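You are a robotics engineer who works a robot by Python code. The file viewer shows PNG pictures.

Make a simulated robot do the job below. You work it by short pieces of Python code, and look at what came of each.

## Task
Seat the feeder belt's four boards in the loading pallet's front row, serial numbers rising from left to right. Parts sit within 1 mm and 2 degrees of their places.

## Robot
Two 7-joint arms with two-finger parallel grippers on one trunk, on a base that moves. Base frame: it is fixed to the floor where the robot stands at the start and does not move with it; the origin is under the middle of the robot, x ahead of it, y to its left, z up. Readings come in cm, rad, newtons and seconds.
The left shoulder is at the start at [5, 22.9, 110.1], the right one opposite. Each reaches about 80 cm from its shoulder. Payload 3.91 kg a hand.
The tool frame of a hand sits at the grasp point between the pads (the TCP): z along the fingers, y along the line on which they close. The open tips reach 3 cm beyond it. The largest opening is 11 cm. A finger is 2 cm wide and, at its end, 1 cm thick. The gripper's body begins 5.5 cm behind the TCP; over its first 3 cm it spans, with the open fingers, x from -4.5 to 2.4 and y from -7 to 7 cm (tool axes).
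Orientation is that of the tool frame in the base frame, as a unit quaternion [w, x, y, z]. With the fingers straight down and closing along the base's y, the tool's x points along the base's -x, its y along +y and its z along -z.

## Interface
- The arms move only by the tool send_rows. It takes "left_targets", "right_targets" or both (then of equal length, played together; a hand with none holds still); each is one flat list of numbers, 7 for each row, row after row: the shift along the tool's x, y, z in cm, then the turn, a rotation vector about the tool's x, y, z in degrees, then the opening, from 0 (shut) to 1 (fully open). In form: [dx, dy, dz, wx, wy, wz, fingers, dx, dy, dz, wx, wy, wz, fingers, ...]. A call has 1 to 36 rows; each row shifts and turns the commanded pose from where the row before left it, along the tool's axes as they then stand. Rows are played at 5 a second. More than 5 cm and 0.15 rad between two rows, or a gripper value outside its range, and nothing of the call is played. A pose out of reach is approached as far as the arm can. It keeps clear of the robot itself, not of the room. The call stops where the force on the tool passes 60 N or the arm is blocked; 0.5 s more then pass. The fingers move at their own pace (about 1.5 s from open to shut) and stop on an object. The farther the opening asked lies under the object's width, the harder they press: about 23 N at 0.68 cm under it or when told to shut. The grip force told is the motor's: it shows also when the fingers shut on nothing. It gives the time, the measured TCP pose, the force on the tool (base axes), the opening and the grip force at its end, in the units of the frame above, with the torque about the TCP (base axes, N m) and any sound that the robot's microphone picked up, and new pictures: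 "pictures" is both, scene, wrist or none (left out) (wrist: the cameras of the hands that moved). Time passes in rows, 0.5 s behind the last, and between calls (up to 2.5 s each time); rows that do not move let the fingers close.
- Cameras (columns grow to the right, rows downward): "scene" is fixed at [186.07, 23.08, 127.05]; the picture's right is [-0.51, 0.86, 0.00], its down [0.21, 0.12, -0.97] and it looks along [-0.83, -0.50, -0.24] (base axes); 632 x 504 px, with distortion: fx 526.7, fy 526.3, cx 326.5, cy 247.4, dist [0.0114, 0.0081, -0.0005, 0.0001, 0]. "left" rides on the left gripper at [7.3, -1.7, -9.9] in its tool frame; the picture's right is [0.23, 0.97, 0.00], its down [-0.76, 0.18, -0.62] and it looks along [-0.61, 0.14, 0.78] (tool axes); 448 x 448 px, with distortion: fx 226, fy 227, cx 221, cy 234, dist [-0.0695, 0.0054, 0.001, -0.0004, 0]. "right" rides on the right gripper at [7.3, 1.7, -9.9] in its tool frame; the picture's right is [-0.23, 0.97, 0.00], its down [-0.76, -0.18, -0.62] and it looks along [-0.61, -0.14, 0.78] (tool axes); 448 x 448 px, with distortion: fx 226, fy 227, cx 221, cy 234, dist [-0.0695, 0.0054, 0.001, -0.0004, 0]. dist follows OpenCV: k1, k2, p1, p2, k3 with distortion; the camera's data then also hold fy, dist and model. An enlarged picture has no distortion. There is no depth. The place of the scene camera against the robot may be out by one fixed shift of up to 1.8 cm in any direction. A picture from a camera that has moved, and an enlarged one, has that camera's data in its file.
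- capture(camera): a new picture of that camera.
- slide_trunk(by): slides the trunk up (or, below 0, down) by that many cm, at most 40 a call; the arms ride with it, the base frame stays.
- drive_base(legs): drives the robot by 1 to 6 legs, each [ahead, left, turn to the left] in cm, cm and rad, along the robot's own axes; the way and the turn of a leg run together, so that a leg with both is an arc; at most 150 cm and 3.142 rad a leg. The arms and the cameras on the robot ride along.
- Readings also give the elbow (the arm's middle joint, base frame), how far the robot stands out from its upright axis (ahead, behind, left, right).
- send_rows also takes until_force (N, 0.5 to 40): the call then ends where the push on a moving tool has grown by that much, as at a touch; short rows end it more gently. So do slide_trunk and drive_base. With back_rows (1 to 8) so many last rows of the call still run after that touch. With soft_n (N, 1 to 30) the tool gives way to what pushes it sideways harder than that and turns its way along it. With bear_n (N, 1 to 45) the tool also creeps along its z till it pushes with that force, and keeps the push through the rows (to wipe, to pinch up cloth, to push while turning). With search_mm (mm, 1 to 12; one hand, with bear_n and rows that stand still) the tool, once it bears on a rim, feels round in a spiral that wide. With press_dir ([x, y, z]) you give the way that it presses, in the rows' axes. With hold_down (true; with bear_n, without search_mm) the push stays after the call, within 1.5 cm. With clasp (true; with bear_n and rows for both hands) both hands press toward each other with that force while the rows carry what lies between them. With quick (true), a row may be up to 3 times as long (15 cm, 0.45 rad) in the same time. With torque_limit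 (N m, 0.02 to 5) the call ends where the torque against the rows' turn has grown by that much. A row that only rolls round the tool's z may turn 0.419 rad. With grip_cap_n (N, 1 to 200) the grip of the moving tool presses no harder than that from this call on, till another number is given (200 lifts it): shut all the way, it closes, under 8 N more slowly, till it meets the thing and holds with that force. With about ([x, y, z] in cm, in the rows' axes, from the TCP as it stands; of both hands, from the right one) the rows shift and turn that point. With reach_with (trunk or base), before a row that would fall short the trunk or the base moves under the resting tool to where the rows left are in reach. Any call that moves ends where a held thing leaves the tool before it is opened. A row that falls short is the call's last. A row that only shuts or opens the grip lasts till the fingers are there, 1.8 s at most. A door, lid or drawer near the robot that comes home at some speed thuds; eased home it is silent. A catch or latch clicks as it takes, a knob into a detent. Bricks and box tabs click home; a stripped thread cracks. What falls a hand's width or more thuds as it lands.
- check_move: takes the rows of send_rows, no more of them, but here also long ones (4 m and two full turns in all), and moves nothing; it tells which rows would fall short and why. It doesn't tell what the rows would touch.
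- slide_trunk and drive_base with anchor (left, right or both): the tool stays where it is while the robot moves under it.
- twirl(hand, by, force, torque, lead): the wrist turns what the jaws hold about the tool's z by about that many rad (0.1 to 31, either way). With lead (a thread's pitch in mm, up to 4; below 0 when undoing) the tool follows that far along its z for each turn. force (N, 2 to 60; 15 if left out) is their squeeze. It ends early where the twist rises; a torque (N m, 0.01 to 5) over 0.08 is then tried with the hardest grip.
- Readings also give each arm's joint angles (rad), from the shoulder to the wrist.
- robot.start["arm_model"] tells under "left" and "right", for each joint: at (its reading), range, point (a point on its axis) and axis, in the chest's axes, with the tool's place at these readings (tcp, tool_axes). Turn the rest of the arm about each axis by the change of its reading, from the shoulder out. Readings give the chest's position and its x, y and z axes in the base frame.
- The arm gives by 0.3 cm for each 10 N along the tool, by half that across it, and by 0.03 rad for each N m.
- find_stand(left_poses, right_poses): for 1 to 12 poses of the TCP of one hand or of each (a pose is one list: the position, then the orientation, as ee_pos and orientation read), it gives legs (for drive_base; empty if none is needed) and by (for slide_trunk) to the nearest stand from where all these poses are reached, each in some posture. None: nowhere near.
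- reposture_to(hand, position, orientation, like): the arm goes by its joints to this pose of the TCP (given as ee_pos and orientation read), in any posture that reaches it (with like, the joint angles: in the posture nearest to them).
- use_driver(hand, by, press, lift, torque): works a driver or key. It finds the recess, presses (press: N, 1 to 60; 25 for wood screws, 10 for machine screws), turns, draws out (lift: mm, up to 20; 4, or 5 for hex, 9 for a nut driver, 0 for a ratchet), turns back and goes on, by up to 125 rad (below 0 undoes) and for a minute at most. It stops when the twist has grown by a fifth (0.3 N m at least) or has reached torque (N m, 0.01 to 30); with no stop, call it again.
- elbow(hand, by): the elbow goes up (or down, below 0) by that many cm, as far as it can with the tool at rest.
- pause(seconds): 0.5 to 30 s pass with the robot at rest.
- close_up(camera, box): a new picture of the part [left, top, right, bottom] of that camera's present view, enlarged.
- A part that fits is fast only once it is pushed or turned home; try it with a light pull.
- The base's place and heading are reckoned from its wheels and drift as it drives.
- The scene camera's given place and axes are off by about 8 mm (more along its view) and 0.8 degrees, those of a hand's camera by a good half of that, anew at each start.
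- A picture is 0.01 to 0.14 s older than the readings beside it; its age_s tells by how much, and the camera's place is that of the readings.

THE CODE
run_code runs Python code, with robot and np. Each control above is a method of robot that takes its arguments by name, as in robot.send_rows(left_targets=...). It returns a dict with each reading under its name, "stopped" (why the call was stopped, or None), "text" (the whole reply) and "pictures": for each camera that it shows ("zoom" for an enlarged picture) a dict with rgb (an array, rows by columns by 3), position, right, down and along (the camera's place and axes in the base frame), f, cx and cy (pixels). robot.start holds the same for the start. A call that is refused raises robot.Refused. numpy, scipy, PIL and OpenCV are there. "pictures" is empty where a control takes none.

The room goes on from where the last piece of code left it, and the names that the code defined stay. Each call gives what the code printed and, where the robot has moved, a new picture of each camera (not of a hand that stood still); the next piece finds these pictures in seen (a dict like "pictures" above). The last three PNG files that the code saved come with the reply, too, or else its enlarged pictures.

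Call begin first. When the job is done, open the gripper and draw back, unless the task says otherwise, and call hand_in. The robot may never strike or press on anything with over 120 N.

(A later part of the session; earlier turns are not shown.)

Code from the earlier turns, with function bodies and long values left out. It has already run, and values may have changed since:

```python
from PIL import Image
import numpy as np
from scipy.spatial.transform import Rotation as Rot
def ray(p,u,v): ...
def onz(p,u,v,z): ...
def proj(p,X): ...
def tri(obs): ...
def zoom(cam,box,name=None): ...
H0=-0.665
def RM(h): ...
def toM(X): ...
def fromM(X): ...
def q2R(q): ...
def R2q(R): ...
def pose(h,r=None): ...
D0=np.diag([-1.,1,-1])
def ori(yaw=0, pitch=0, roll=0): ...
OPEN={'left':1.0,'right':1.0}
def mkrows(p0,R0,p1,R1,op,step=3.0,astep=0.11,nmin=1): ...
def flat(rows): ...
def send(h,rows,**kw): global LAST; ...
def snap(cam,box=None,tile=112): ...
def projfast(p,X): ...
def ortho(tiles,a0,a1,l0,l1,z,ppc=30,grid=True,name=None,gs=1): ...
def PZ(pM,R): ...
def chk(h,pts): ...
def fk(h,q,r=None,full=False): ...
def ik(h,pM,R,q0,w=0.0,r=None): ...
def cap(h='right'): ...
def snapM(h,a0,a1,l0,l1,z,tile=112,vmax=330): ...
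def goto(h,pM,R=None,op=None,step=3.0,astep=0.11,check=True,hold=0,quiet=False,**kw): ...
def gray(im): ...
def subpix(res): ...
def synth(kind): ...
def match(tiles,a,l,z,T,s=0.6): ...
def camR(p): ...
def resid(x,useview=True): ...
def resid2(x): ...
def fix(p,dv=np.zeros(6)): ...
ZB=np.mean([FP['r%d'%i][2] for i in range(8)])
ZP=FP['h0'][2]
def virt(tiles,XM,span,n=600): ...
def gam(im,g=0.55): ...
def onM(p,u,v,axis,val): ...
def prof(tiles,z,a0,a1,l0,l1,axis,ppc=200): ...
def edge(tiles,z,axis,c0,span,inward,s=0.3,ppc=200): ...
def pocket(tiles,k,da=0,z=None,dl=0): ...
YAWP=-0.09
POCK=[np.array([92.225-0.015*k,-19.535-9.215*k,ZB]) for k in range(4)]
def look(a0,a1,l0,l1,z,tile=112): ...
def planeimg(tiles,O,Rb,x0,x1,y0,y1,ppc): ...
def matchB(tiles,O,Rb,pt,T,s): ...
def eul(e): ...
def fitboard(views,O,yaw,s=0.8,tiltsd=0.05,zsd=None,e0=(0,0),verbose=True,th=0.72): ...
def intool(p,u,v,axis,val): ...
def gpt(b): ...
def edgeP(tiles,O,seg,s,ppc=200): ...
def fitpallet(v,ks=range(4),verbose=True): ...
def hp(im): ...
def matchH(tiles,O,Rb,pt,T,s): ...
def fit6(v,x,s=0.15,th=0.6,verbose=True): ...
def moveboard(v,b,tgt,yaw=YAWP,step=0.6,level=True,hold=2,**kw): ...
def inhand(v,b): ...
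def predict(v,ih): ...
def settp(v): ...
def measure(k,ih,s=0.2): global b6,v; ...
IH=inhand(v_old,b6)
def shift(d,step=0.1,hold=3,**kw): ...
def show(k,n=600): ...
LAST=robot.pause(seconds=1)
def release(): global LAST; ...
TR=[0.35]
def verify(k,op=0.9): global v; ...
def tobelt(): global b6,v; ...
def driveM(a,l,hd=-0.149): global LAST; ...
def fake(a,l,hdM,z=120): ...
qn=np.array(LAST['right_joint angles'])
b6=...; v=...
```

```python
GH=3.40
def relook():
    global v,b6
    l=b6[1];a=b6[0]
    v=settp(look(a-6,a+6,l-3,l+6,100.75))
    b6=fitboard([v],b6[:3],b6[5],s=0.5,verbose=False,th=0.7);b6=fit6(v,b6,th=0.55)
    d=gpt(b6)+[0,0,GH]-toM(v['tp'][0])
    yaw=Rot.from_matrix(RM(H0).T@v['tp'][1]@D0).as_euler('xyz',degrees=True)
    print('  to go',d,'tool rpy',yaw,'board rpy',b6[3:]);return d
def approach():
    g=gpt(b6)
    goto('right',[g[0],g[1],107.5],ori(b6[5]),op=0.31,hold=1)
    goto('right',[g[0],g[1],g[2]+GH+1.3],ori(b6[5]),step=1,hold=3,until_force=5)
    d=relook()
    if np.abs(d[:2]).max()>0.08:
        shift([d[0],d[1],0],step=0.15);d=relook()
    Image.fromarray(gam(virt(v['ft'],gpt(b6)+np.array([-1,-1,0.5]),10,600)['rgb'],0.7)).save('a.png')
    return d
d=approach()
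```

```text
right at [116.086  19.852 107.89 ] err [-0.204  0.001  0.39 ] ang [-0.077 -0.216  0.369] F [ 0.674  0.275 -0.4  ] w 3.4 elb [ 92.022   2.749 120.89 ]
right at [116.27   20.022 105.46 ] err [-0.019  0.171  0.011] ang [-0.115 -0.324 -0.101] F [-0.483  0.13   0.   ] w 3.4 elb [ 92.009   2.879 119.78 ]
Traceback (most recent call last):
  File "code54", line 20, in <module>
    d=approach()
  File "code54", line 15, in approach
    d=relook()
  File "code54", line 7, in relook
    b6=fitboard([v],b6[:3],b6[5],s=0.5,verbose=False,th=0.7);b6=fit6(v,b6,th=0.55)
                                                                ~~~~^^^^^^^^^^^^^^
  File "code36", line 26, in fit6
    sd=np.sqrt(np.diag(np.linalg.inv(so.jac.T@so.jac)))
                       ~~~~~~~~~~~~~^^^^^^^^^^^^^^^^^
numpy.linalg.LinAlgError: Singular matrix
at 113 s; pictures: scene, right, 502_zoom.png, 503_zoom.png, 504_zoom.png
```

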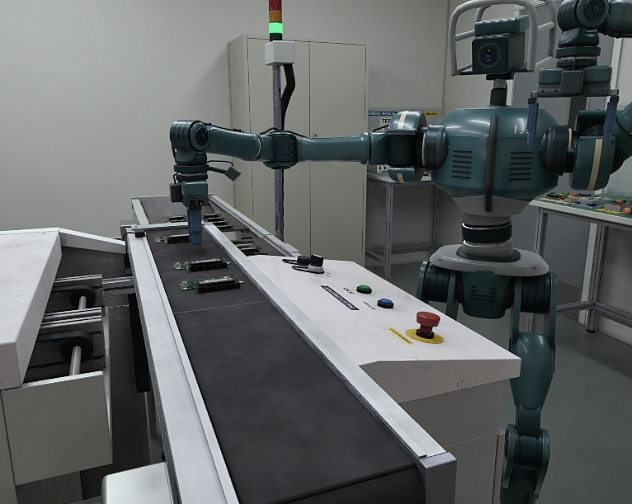

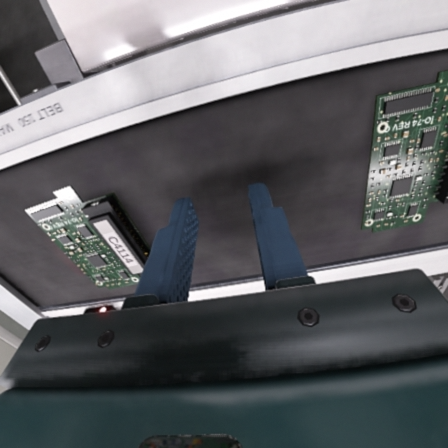

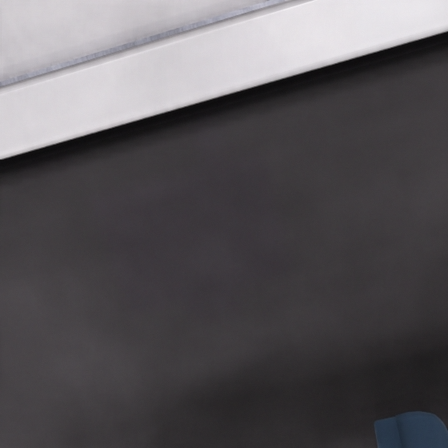

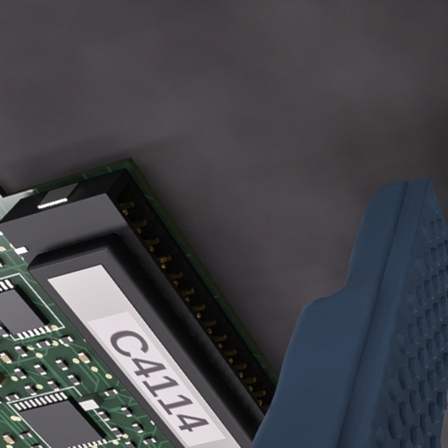

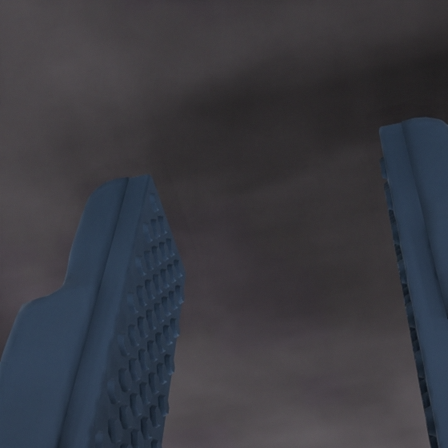

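```python
r=send('right',[[0,0,-3,0,0,0,0.31]]*3+[[0,0,0,0,0,0,0.31]]);print(r['time_s'],toM(r['right_ee_pos']))
ims=[]
for i in range(4):
    p=fix(cap());ims.append(ortho([p],106,128,-6,58,100.7,14))
    LAST=robot.pause(seconds=1.5);print(LAST['time_s'],[l for l in LAST['text'].split('\n') if 'sound' in l or 'hear' in l])
Image.fromarray(np.vstack(ims)).save('a.png')
```

```text
114.1 [116.352  20.048 114.14 ]
115.6 []
117.1 []
118.6 []
120.1 []
at 120 s; pictures: scene, right, a.png
```

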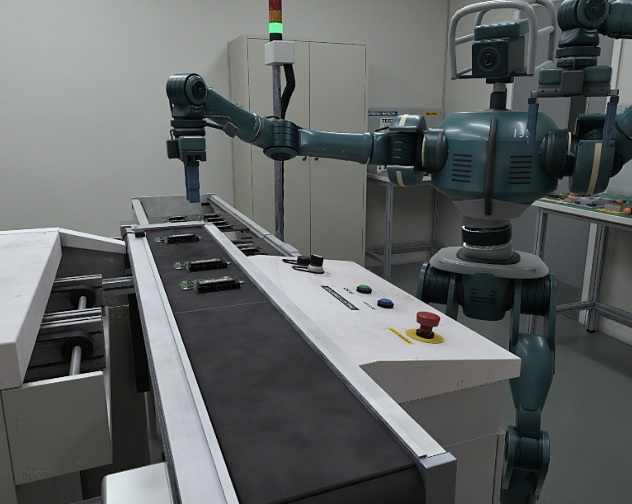

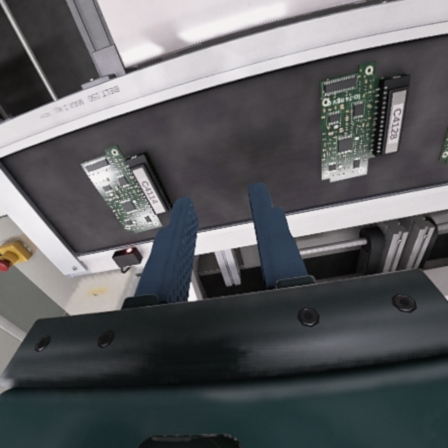

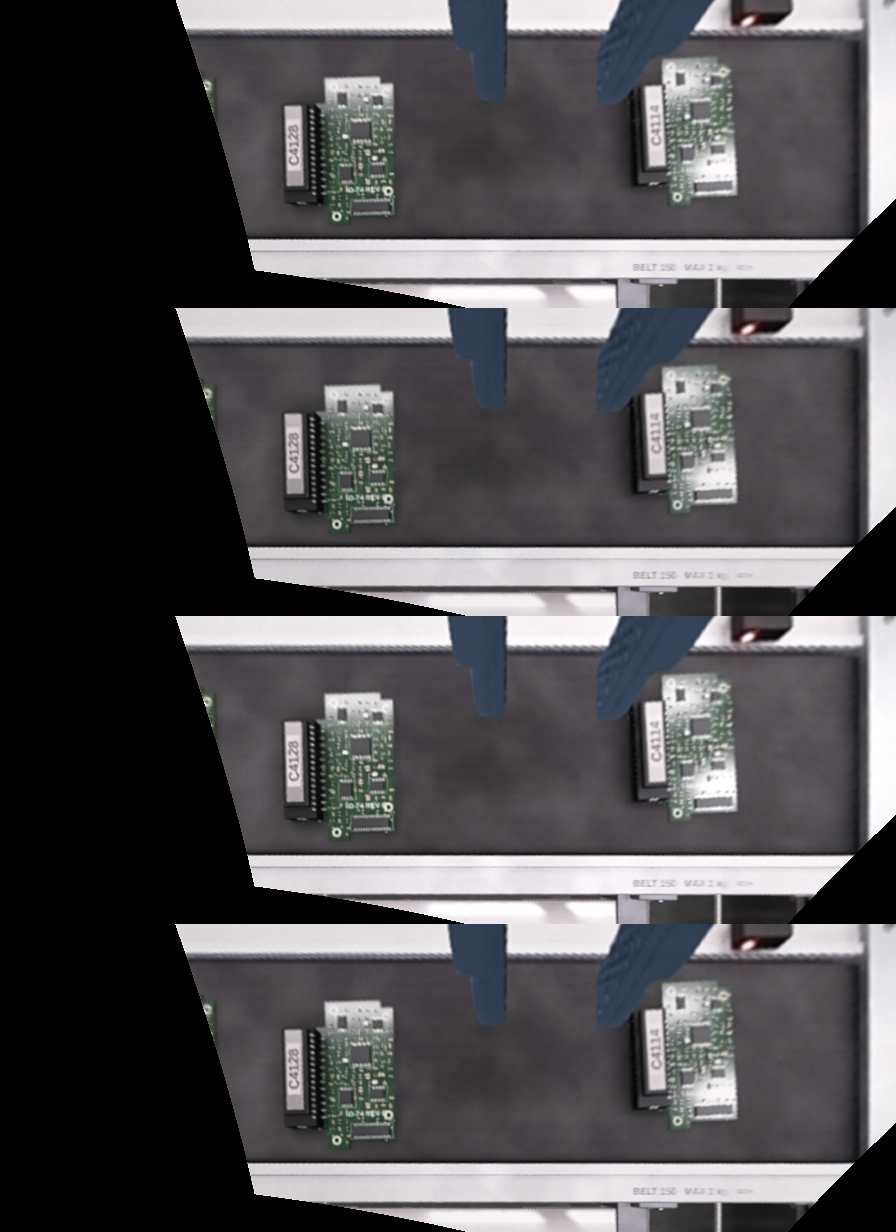

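```python
goto('right',[113.5,8,112],ori(),op=0.36,hold=3)
v=settp(look(111,127,2,15,100.7))
_=ortho(v['ft'],106,128,-2,18,100.7,35,name='a.png')
b6=fitboard([v],np.array([118.8,8.2,100.75]),3,s=1.2)
b6=fit6(v,b6,th=0.55)
g=gpt(b6);chk('right',[([g[0],g[1],107.5],ori(b6[5])),([g[0],g[1],104],ori(b6[5])),([g[0],g[1],111],ori(b6[5]))])
```

```text
right at [113.355   7.697 112.08 ] err [-0.145 -0.303  0.08 ] ang [ 0.004  0.362 -0.181] F [ 0.247 -0.315  0.5  ] w 3.99 elb [ 88.567  -5.323 120.88 ]
board [118.665   8.067 100.821] rpy [-0.     0.002  2.854] m [0.46, 0.91, 0.8, 0.87] rms 0.0008
board6 [118.657   8.061 100.833] rpy [-0.315  0.138  2.854] n 9 rms 0.0037 sd [0.018 0.004 0.033 0.218 0.166 0.039]
3 every row is in reach
at 122 s; pictures: scene, right, a.png
```

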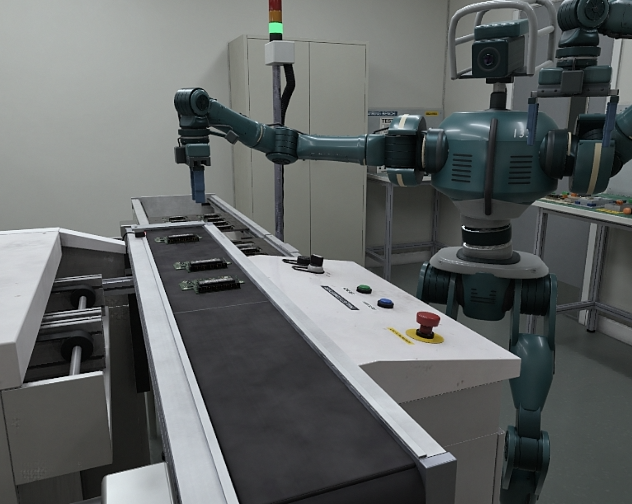

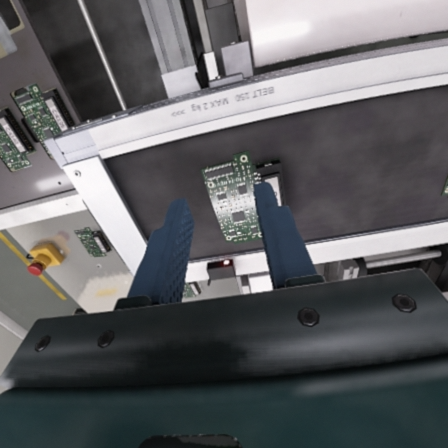

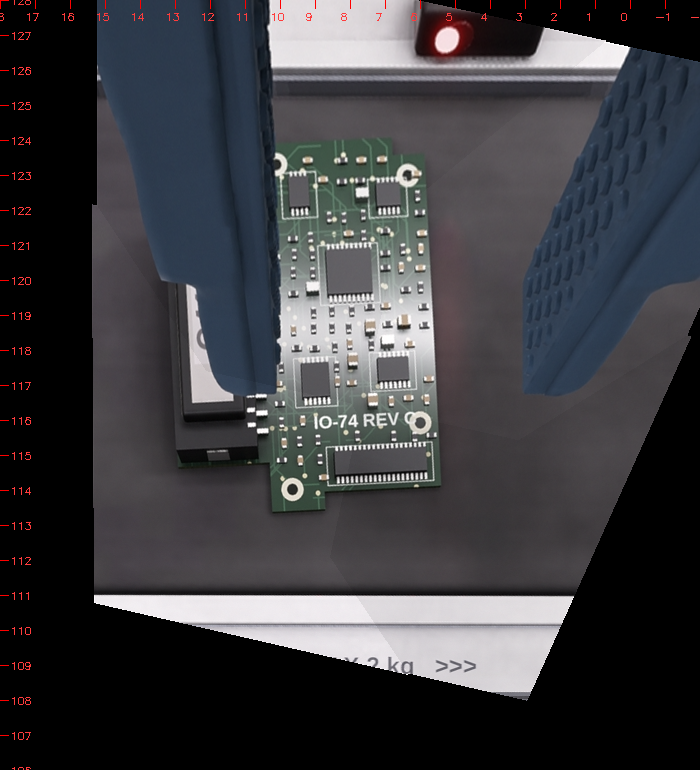

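```python
def approach():
    g=gpt(b6)
    goto('right',[g[0],g[1],107.7],ori(b6[5]),op=0.31,hold=3)
    d=relook();assert np.abs(d[:2]).max()<0.6
    shift([d[0],d[1],d[2]+1.3],step=0.8,until_force=5)
    d=relook();assert np.abs(d[:2]).max()<0.6
    if abs(d[1])>0.08 or abs(d[0])>0.25:
        shift([d[0],d[1],0],step=0.15);d=relook()
    Image.fromarray(gam(virt(v['ft'],gpt(b6)+np.array([-1,-1,0.5]),10,600)['rgb'],0.7)).save('a.png')
    return d
d=approach()
```

```text
right at [118.621  11.725 107.81 ] err [ 0.254 -0.146  0.11 ] ang [ 0.109 -0.035 -0.028] F [0.349 0.528 0.6  ] w 3.38 elb [ 91.725   0.648 120.52 ]
board6 [118.662   8.028 100.933] rpy [-0.321  0.279  2.938] n 9 rms 0.0065 sd [0.007 0.006 0.021 0.308 0.192 0.055]
  to go [-0.336  0.12  -3.603] tool rpy [0.089 0.138 2.872] board rpy [-0.321  0.279  2.938]
F [0.041 0.045 0.24 ] w 3.38 tcp [118.166  12.143 105.29 ]
board6 [118.634   8.069 100.899] rpy [-0.284  0.037  3.001] n 7 rms 0.0053 sd [0.008 0.007 0.016 0.247 0.171 0.062]
  to go [ 0.039 -0.171 -1.067] tool rpy [-0.01   0.231  2.84 ] board rpy [-0.284  0.037  3.001]
F [-0.114  0.178 -0.05 ] w 3.38 tcp [118.348  11.701 105.41 ]
board6 [118.577   8.074 100.817] rpy [-0.297 -0.006  2.916] n 7 rms 0.0053 sd [0.008 0.007 0.016 0.247 0.17  0.06 ]
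  to go [ 0.001  0.002 -1.086] tool rpy [-0.034  0.19   2.767] board rpy [-0.297 -0.006  2.916]
at 126 s; pictures: scene, right, a.png
```

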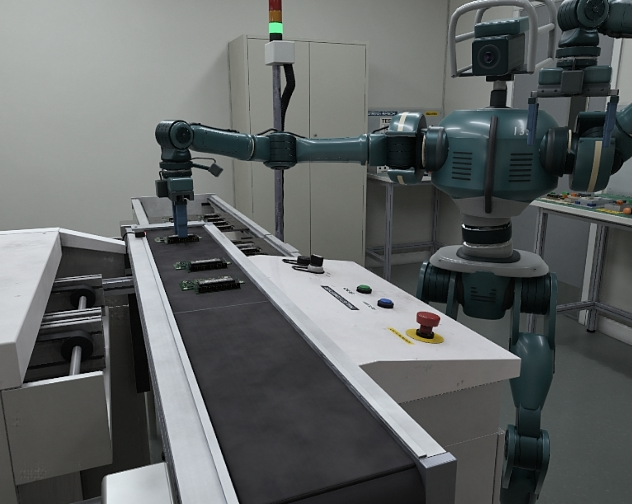

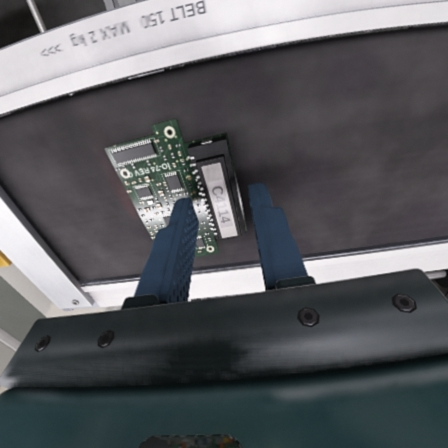

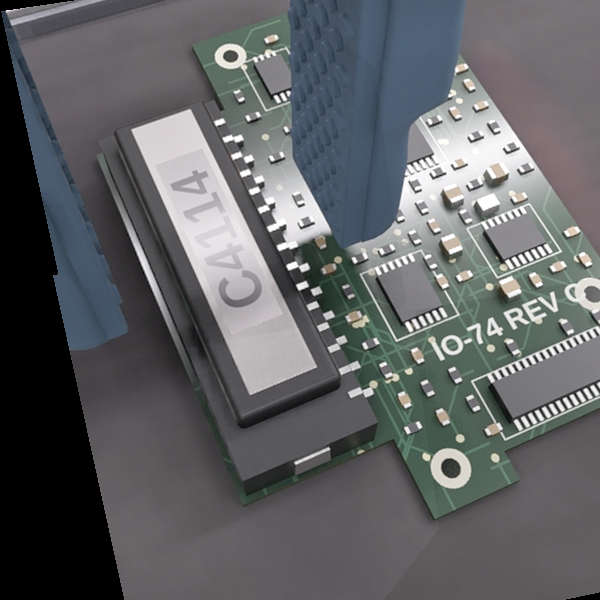

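```python
def grasp(d):
    global LAST,IH
    dz=float(d[2]);LAST=robot.slide_trunk(by=dz,until_force=4);print(LAST['stopped'],toM(LAST['right_ft_force']))
    d2=relook();assert np.abs(d2).max()<0.3
    OPEN['right']=0.0
    r=send('right',[[0,0,0,0,0,0,0.0]]*5,grip_cap_n=15)
    print('grip',r['right_width'],r['right_gripper_force'],toM(r['right_mean force']))
    assert 1.8<r['right_width']<2.3
    relook();IH=inhand(v,b6);print('inhand',IH[0])
    LAST=robot.slide_trunk(by=-dz)
    r=send('right',[[0,0,-0.8,0,0,0,0]]*2+[[0,0,-1.5,0,0,0,0]]*3+[[0]*7]*2);print(r['right_width'],toM(r['right_ee_pos']))
    Image.fromarray(gam(virt(v['ft'],gpt(b6)+np.array([-1,-1,0.5]),10,600)['rgb'],0.7)).save('a.png')
grasp(d)
```

```text
None [ 0.421 -0.051  0.5  ]
board6 [118.557   8.046 100.84 ] rpy [-0.226  0.044  2.896] n 7 rms 0.0060 sd [0.008 0.007 0.015 0.234 0.16  0.061]
  to go [ 0.004 -0.032 -0.062] tool rpy [0.015 0.222 2.741] board rpy [-0.226  0.044  2.896]
grip 2.01 13.6 [0.119 0.043 0.09 ]
board6 [118.575   8.189 100.787] rpy [-0.3    0.024  2.696] n 8 rms 0.0059 sd [0.008 0.007 0.015 0.156 0.128 0.054]
  to go [0.018 0.055 0.003] tool rpy [-0.004  0.253  2.889] board rpy [-0.3    0.024  2.696]
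inhand [-0.123 -3.766  3.376]
2.01 [118.269  11.817 111.58 ]
at 131 s; pictures: scene, right, a.png
```

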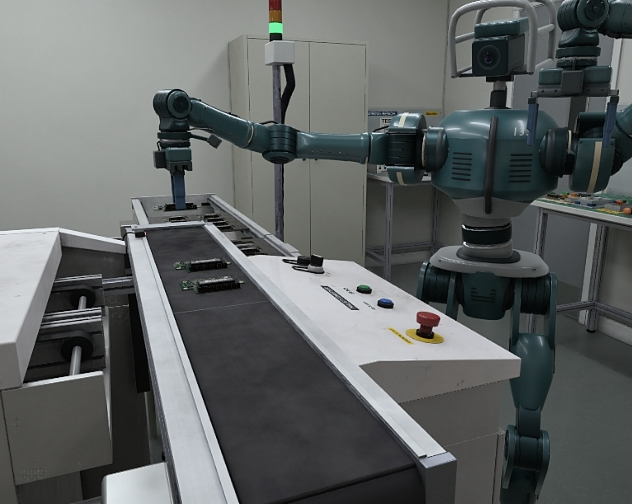

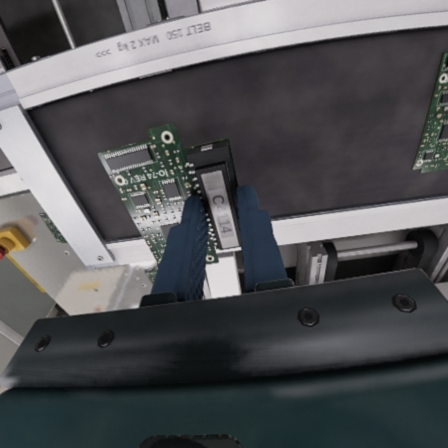

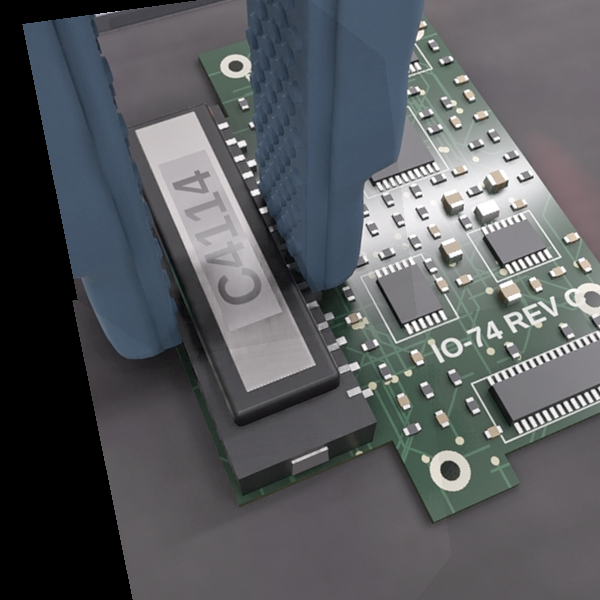

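```python
def overpocket(k,z=91.5):
    R=ori(YAWP); pt=POCK[k]-toM(R@IH[0])
    return goto('right',[pt[0],pt[1],z],R,step=1.5,hold=3)
chk('right',[([98,-6,111],ori()),([92,-24,100],ori()),([92,-25,88],ori())])
assert goto('right',[98,-6,111],ori(),step=2)
assert goto('right',[92,-24,100],ori(),step=2)
assert overpocket(1)
print(LAST['right_joint angles'])
measure(1,IH)
_=ortho(v['ft'],84,100,-42,-13,ZP,30,name='a.png')
```

```text
9 every row is in reach
right at [ 98.058  -5.823 110.73 ] err [ 0.058  0.177 -0.27 ] ang [ 0.288 -0.221  0.29 ] F [ 0.393  0.309 -0.5  ] w 2.01 elb [ 71.551 -18.92  124.41 ]
right at [ 92.089 -24.254 100.06 ] err [ 0.089 -0.254  0.06 ] ang [-0.071  0.146 -0.073] F [-0.062  0.079 -0.7  ] w 2.01 elb [ 62.362 -20.75  122.09 ]
right at [ 92.072 -24.864  91.57 ] err [-0.021  0.12   0.07 ] ang [-0.071  0.146  0.017] F [-0.387  0.332 -0.7  ] w 2.01 elb [ 63.484 -20.722 118.48 ]
[1.623, 2.41, -1.873, 1.492, 1.548, -1.3, -0.082]
pallet fit: n 53 inliers [22, 8, 19] rms 0.0064 dv [ 0.063 -0.103  0.031] [0.056 0.087 0.047]
board6 [ 92.311 -28.599  88.142] rpy [-0.436 -0.248 -0.24 ] n 7 rms 0.0054 sd [0.009 0.009 0.019 0.177 0.161 0.067]
  off target [0.101 0.151 3.418] yaw -0.15  inhand [-0.127 -3.767  3.377]
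at 139 s; pictures: scene, right, a.png
```

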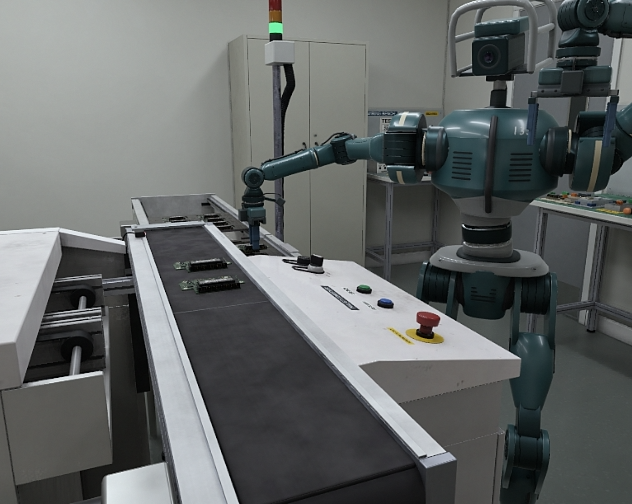

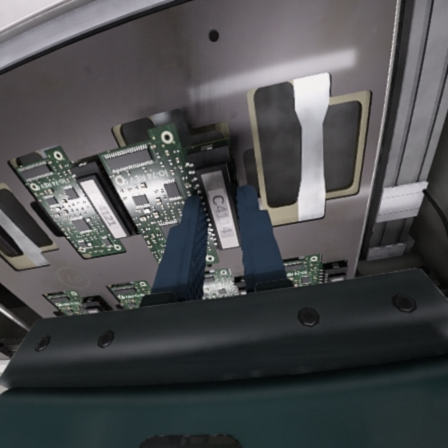

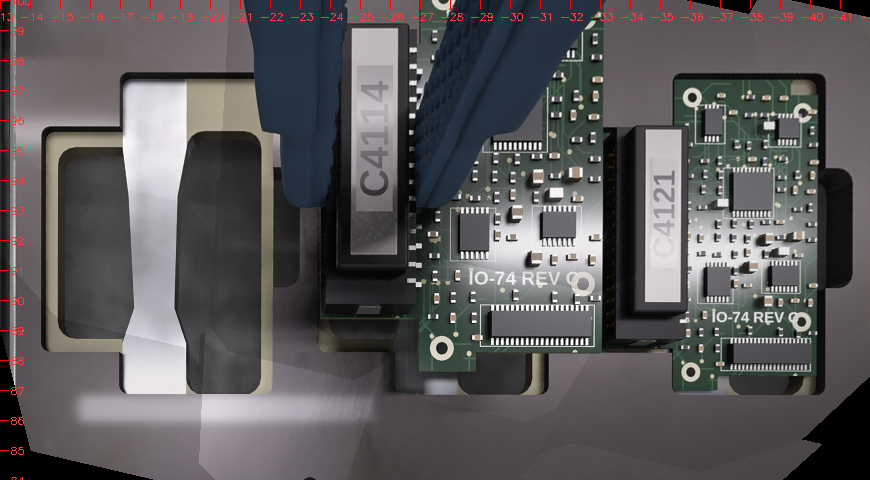

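```python
def trim(k,tol=0.04,n=6):
    for i in range(n):
        e=b6[:2]-POCK[k][:2]
        if np.abs(e).max()<tol: return True
        shift([-0.8*e[0],-0.8*e[1],0],step=0.1);measure(k,IH)
    return np.abs(b6[:2]-POCK[k][:2]).max()<tol
IH=inhand(v,b6)
e=b6[:3]-POCK[1]
shift([-e[0],-e[1],0.9-e[2]],step=0.5,until_force=4);measure(1,IH)
print(trim(1));show(1,500)
```

```text
F [ 0.002 -0.164 -0.49 ] w 2.01 tcp [ 92.001 -24.92   89.03 ]
pallet fit: n 49 inliers [21, 9, 17] rms 0.0041 dv [ 0.139 -0.008 -0.049] [ 0.069  0.084 -0.018]
board6 [ 92.133 -28.62   85.657] rpy [-0.475 -0.26  -0.244] n 7 rms 0.0060 sd [0.009 0.009 0.019 0.176 0.161 0.068]
  off target [-0.077  0.13   0.933] yaw -0.15  inhand [-0.13  -3.767  3.379]
F [ 0.213 -0.125 -0.51 ] w 2.01 tcp [ 92.12  -25.169  89.07 ]
pallet fit: n 49 inliers [21, 7, 17] rms 0.0042 dv [ 0.    -0.002  0.059] [ 0.021  0.061 -0.03 ]
board6 [ 92.197 -28.739  85.647] rpy [-0.481 -0.258 -0.237] n 7 rms 0.0059 sd [0.009 0.009 0.019 0.176 0.161 0.068]
  off target [-0.013  0.011  0.923] yaw -0.15  inhand [-0.13  -3.767  3.379]
True
at 142 s; pictures: scene, right, a.png
```

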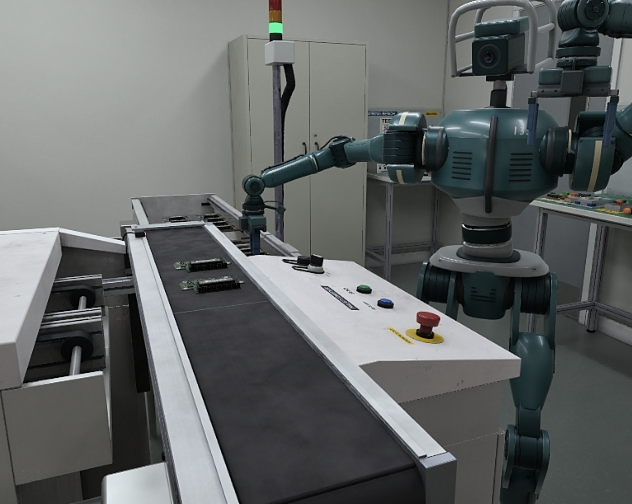

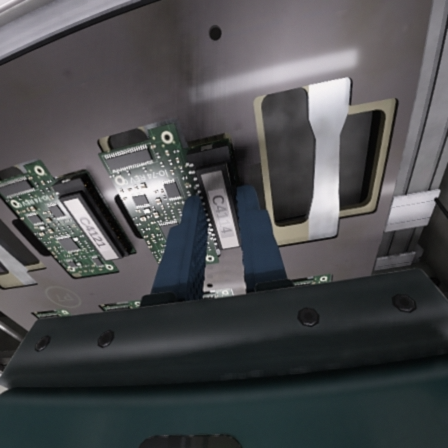

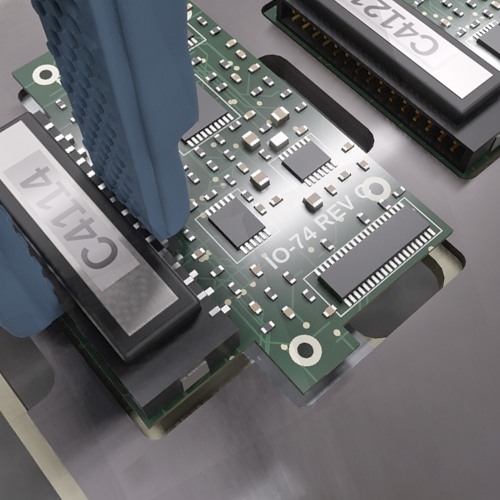

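```python
def trunk(dz):
    global LAST
    LAST=robot.slide_trunk(by=float(dz),until_force=4);TR[0]-=float(dz);st=LAST['stopped']
    LAST=robot.pause(seconds=0.8);F=toM(LAST.get('right_mean force',LAST['right_ft_force']));print('trunk',round(dz,3),st,'F',F);return F
TR=[0]
def lower(k):
    trunk(0.42-(b6[2]-ZB));measure(k,IH)
    assert np.abs(b6[:2]-POCK[k][:2]).max()<0.06
    trunk(0.03-(b6[2]-ZB));measure(k,IH);show(k,500)
lower(1)
```

```text
trunk -0.503 None F [-0.12   0.007 -0.66 ]
pallet fit: n 53 inliers [21, 13, 16] rms 0.0050 dv [ 0.041 -0.05   0.084] [ 0.078  0.038 -0.016]
board6 [ 92.203 -28.731  85.042] rpy [-0.442 -0.245 -0.245] n 7 rms 0.0059 sd [0.009 0.009 0.019 0.177 0.162 0.068]
  off target [-0.007  0.019  0.318] yaw -0.16  inhand [-0.129 -3.765  3.376]
trunk -0.288 None F [-0.151 -0.067 -0.54 ]
pallet fit: n 53 inliers [21, 12, 16] rms 0.0041 dv [ 0.169 -0.065  0.048] [-0.047  0.048 -0.066]
board6 [ 92.207 -28.731  84.828] rpy [-0.462 -0.264 -0.234] n 7 rms 0.0071 sd [0.009 0.009 0.019 0.172 0.159 0.068]
  off target [-0.003  0.019  0.104] yaw -0.14  inhand [-0.129 -3.766  3.377]
at 145 s; pictures: scene, right, left, a.png
```

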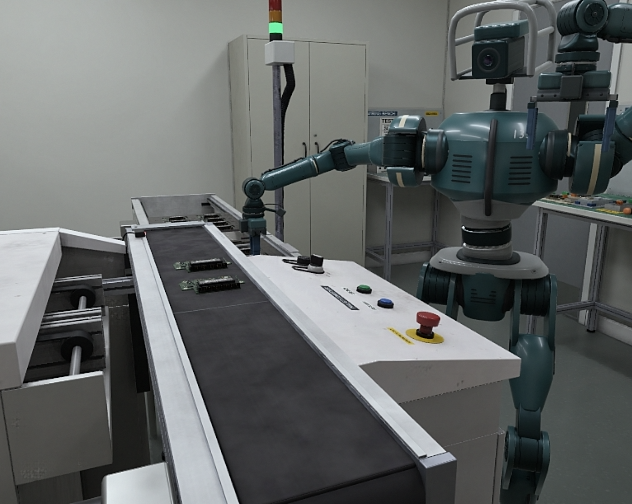

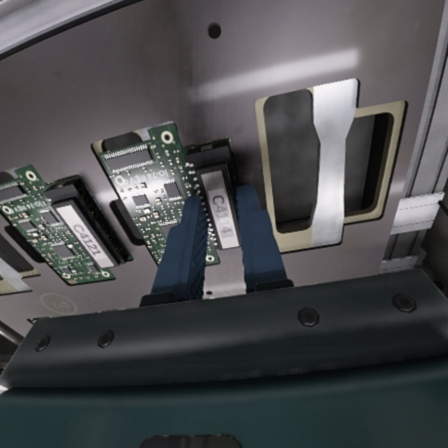

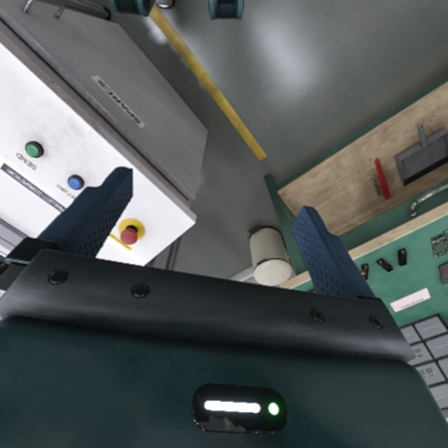

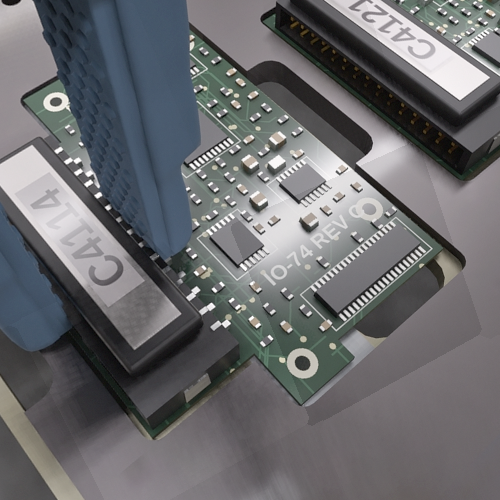

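```python
F=trunk(-0.1);measure(1,IH)
if b6[2]-ZB>0.07 and F[2]<1: F=trunk(-0.06);measure(1,IH)
assert np.abs(b6[:2]-POCK[1][:2]).max()<0.06 and b6[2]-ZB<0.08
def release():
    global LAST
    OPEN['right']=0.29
    r=send('right',[[0,0,0,0,0,0,o] for o in (0.22,0.25,0.29,0.29,0.29)]);print('w',r['right_width'],toM(r['right_mean force']))
    LAST=robot.slide_trunk(by=float(max(TR[0],0.8)));TR[0]=0
    rows=[[0,0,-0.5,0,0,0,0.29]]*3+[[0,0,-1.5,0,0,0,0.29]]*2+[[0,0,0,0,0,0,0.29]]
    send('right',rows)
release();verify(1);print(LAST['trunk travel left (down, up)'])
```

```text
trunk -0.1 None F [-0.008 -0.006  0.31 ]
pallet fit: n 54 inliers [21, 12, 16] rms 0.0042 dv [ 0.049  0.013 -0.018] [ 0.048  0.056 -0.026]
board6 [ 92.206 -28.725  84.743] rpy [-0.453 -0.133 -0.228] n 7 rms 0.0065 sd [0.009 0.009 0.019 0.177 0.163 0.069]
  off target [-0.004  0.025  0.019] yaw -0.14  inhand [-0.129 -3.766  3.378]
w 3.16 [-0.041 -0.223  0.23 ]
pallet fit: n 66 inliers [21, 22, 20] rms 0.0052 dv [ 0.038  0.058 -0.021] [ 0.025 -0.05  -0.044]
board6 [ 92.21  -28.604  84.754] rpy [-0.4    0.359 -0.157] n 10 rms 0.0033 sd [0.004 0.003 0.022 0.217 0.205 0.034]
  seated: off target [0.    0.146 0.03 ] rpy [-0.4    0.359 -0.067]
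[-42.3, 8.0]
at 151 s; pictures: scene, right, left, a.png
```

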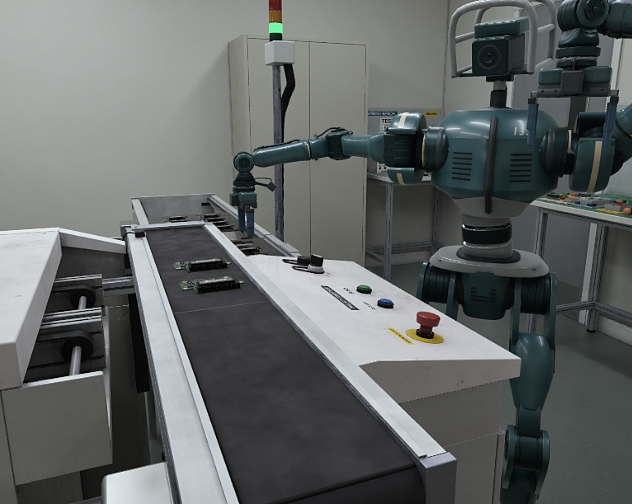

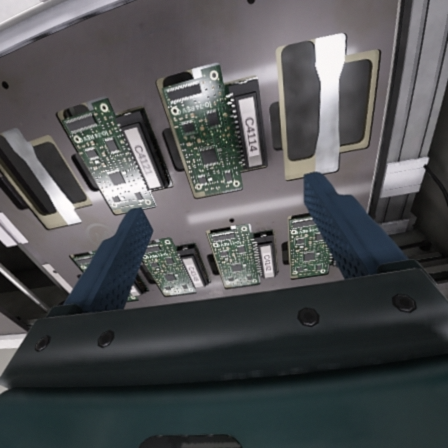

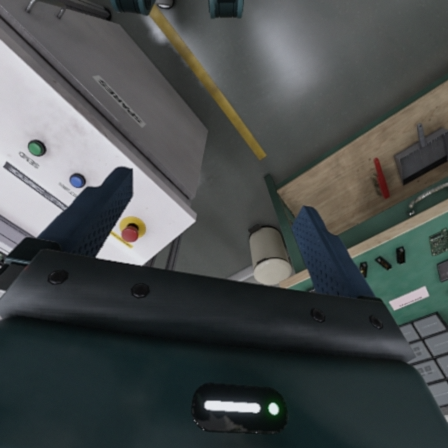

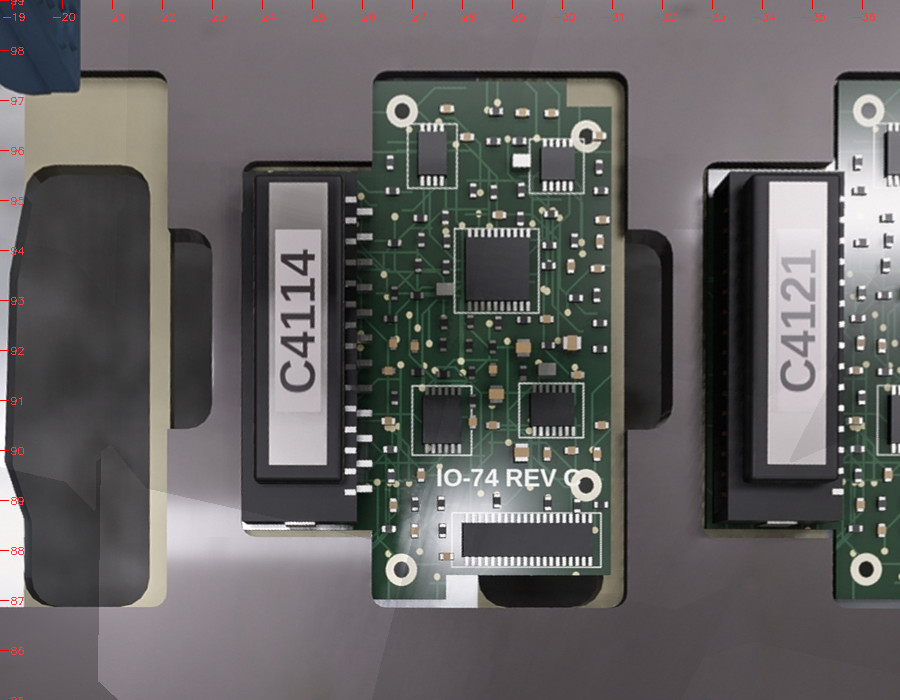

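```python
CY=3.766
def mseat(k,x0=None,quiet=False):
    """measure a free board in pocket k and the tool against it"""
    global v,b6
    l=POCK[k][1]
    v=look(85,99,max(-51,l-12),min(-13.5,l+15),ZP);fitpallet(v,ks=[j for j in range(4) if abs(j-k)<=1],verbose=False);settp(v)
    b=fitboard([v],POCK[k],YAWP,s=0.3,zsd=0.01,verbose=False,th=0.7)
    b6=fit6(v,b,s=0.12,th=0.55,verbose=False)
    t=toM(v['tp'][0])-(POCK[k]+[-0.1,CY,GH])
    print('board off',b6[:3]-POCK[k],'rpy',b6[3:]-[0,0,YAWP],'| flat fit',(b[:2]-POCK[k][:2]),'| tool off',t,'yaw',round(Rot.from_matrix(RM(H0).T@v['tp'][1]@D0).as_euler('xyz',degrees=True)[2]-YAWP,2),'w',LAST['right_width'])
    return t
k=1
goto('right',POCK[k]+[-0.1,CY-0.2,GH+3],ori(YAWP),op=0.34,step=1.5,hold=2)
t=mseat(k)
shift([-t[0],-0.2-t[1],1.3-t[2]],step=0.5,until_force=4);t=mseat(k);show(k,500)
```

```text
right at [ 92.081 -25.022  90.94 ] err [-0.029  0.162 -0.184] ang [-0.437 -0.212  0.017] F [ 0.247 -0.315  0.5  ] w 5.42 elb [ 63.7   -20.527 118.53 ]
board off [0.    0.146 0.022] rpy [-0.181  0.208 -0.058] | flat fit [0.009 0.143] | tool off [0.084 0.084 2.795] yaw 0.09 w 5.42
F [-0.061  0.321  0.02 ] w 3.74 tcp [ 92.037 -25.501  89.59 ]
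board off [-0.001  0.146  0.025] rpy [-0.231  0.205 -0.057] | flat fit [0.006 0.143] | tool off [-0.033 -0.412  1.425] yaw 0.1 w 3.74
at 155 s; pictures: scene, right, a.png
```

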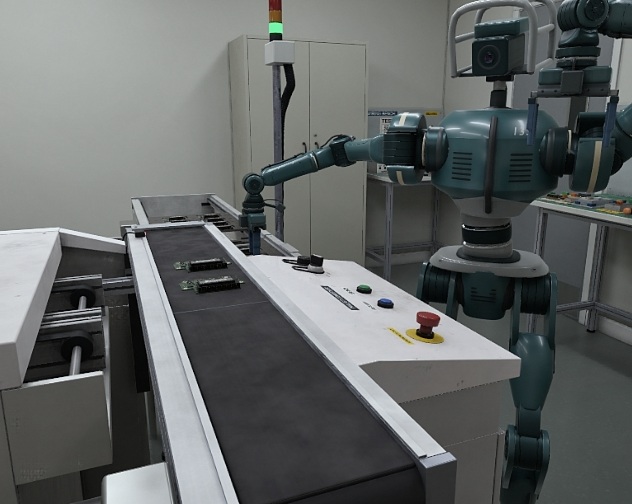

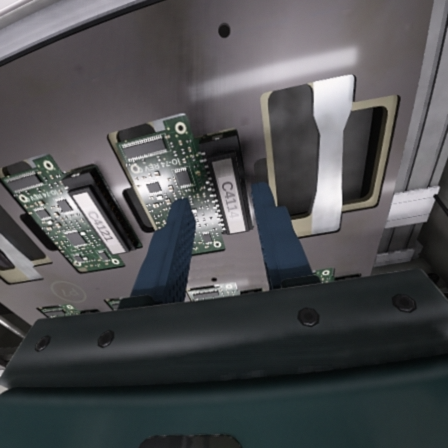

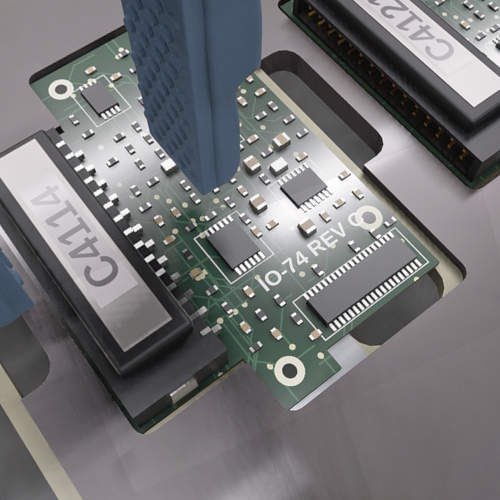

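```python
TR=[0];trunk(-1.35);t=mseat(k)
def setw(w):
    OPEN['right']=w/11.0;r=send('right',[[0,0,0,0,0,0,w/11.0]]*4);print('w',r['right_width'],'grip',r['right_gripper_force'],'F',toM(r['right_mean force']))
setw(2*(1.1+0.09-t[1]));t=mseat(k);show(k,500)
```

```text
trunk -1.35 None F [ 0.188 -0.272 -0.05 ]
board off [-0.016  0.154  0.057] rpy [-0.314  0.37  -0.109] | flat fit [0.007 0.143] | tool off [-0.078 -0.476  0.076] yaw 0.09 w 3.74
w 3.33 grip 0.1 F [-0.104 -0.272 -0.12 ]
board off [-0.016  0.153  0.056] rpy [-0.355  0.351 -0.106] | flat fit [0.007 0.144] | tool off [-0.076 -0.475  0.077] yaw 0.09 w 3.33
at 158 s; pictures: scene, right, left, a.png
```

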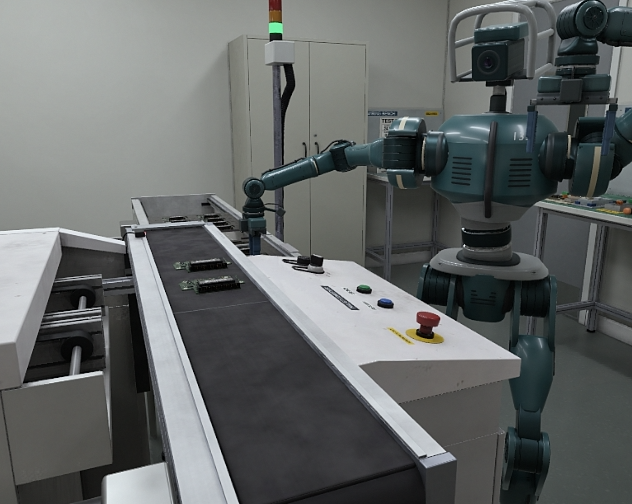

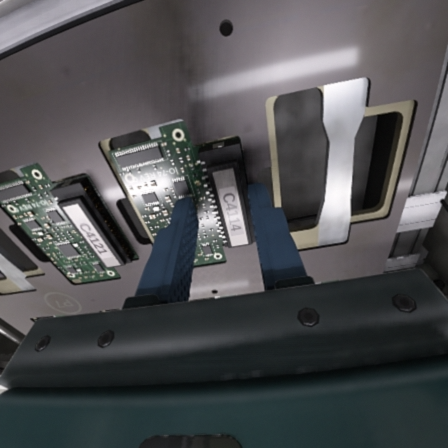

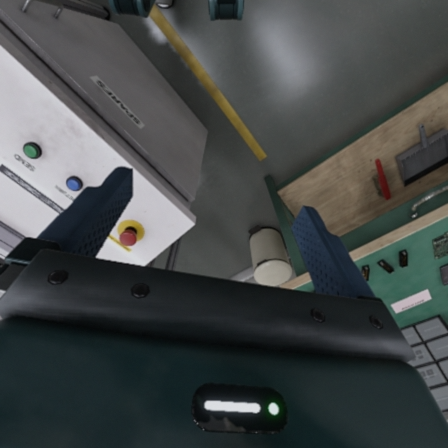

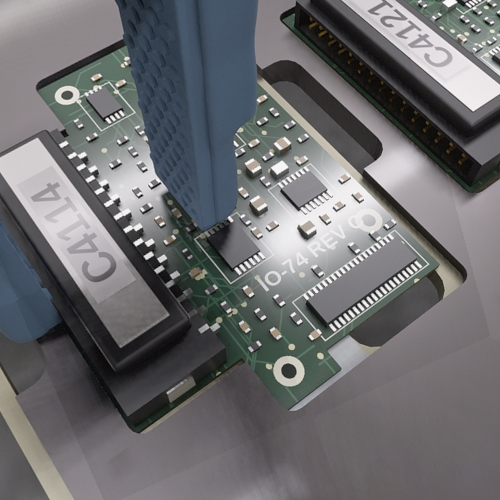

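```python
setw(3.17);t=mseat(k);show(k,400)
```

```text
w 3.16 grip 0.1 F [-0.017  0.33  -0.15 ]
board off [0.001 0.057 0.022] rpy [ 0.114  0.223 -0.055] | flat fit [0.013 0.054] | tool off [-0.076 -0.469  0.078] yaw 0.08 w 3.16
at 159 s; pictures: scene, a.png
```

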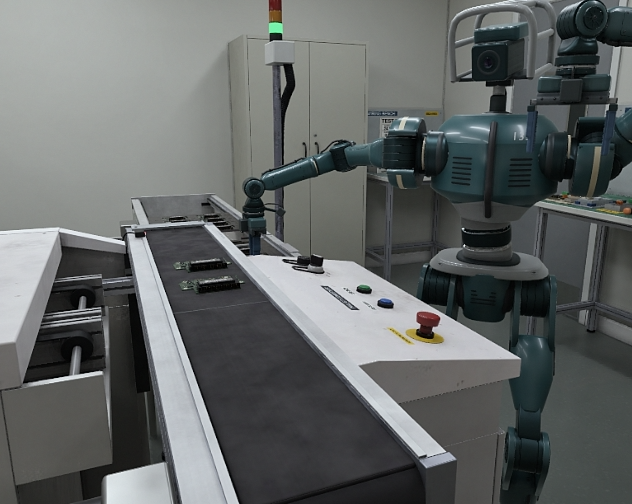

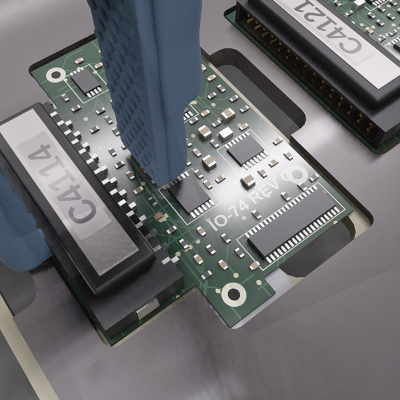

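```python
setw(3.07);t=mseat(k)
setw(3.7);t=mseat(k)
def rise():
    global LAST
    LAST=robot.slide_trunk(by=float(max(TR[0],0.8)));TR[0]=0
    o=OPEN['right'];send('right',[[0,0,-0.5,0,0,0,o]]*3+[[0,0,-1.5,0,0,0,o]]*2+[[0,0,0,0,0,0,o]])
if np.abs(b6[:2]-POCK[k][:2]).max()<0.04:
    rise();verify(k)
```

```text
w 3.16 grip 0.0 F [-0.134  0.073 -0.04 ]
board off [0.001 0.055 0.022] rpy [ 0.116  0.224 -0.046] | flat fit [0.013 0.051] | tool off [-0.078 -0.472  0.077] yaw 0.09 w 3.16
w 3.72 grip 0.2 F [-0.102 -0.016  0.27 ]
board off [0.    0.052 0.024] rpy [ 0.154  0.251 -0.048] | flat fit [0.014 0.047] | tool off [-0.078 -0.476  0.076] yaw 0.09 w 3.72
at 161 s; pictures: scene, right, 808_zoom.png, 809_zoom.png, 810_zoom.png
```

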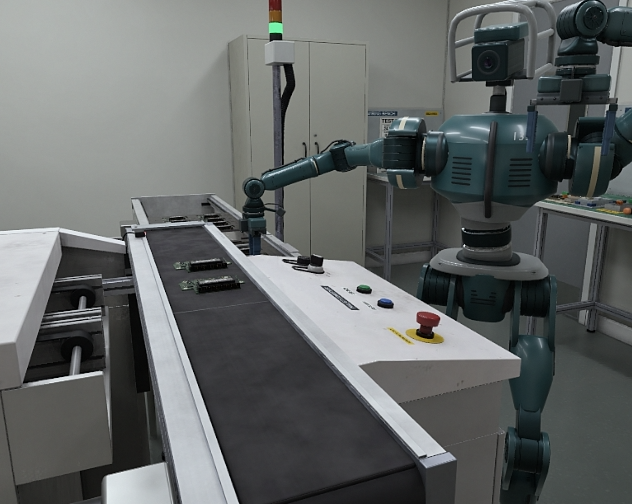

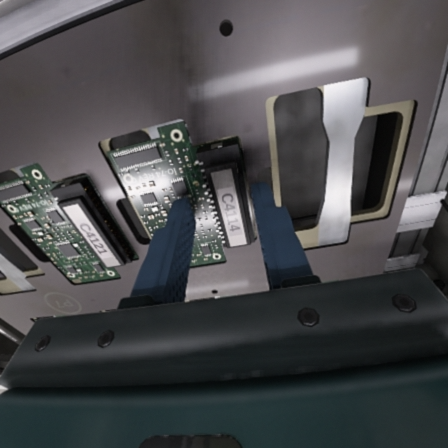

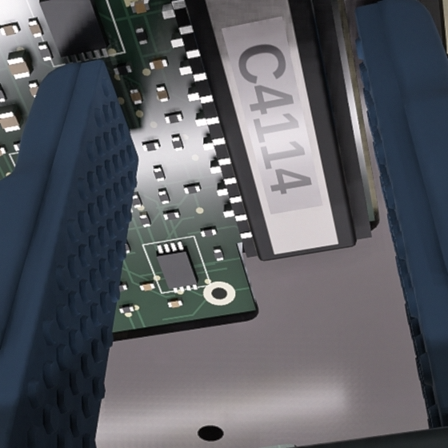

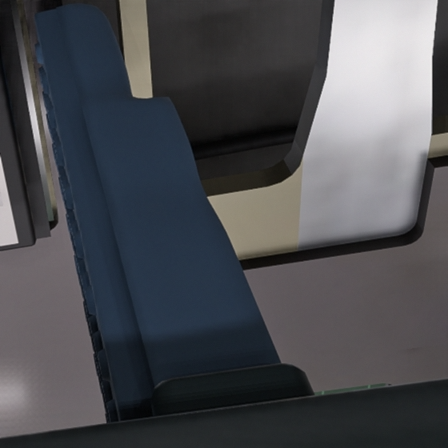

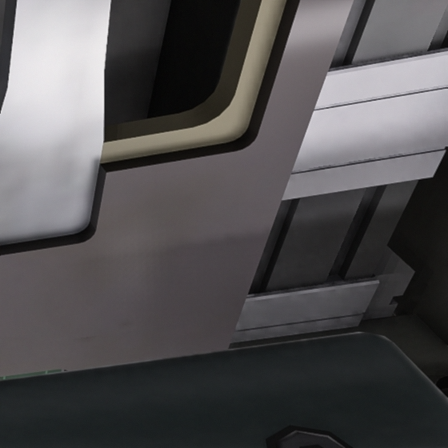

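```python
setw(3.40);setw(3.08);t=mseat(k)
setw(3.7);t=mseat(k)
if np.abs(b6[:2]-POCK[k][:2]).max()<0.04:
    rise();verify(k)
else: show(k,400)
```

```text
w 3.42 grip 0.0 F [ 0.025  0.147 -0.22 ]
w 3.04 grip 0.0 F [-0.098  0.368  0.21 ]
board off [0.003 0.003 0.022] rpy [ 0.114  0.213 -0.019] | flat fit [ 0.014 -0.001] | tool off [-0.077 -0.474  0.076] yaw 0.09 w 3.04
w 3.75 grip 0.0 F [-0.153  0.033 -0.2  ]
board off [0.002 0.003 0.024] rpy [ 0.168  0.243 -0.023] | flat fit [ 0.015 -0.002] | tool off [-0.078 -0.477  0.076] yaw 0.09 w 3.75
pallet fit: n 65 inliers [21, 22, 20] rms 0.0047 dv [ 0.078  0.077 -0.07 ] [-0.009  0.044  0.058]
board6 [ 92.218 -28.751  84.746] rpy [-0.323  0.292 -0.081] n 11 rms 0.0051 sd [0.003 0.003 0.02  0.221 0.199 0.036]
  seated: off target [ 0.008 -0.001  0.022] rpy [-0.323  0.292  0.009]
at 168 s; pictures: scene, right, left, a.png
```

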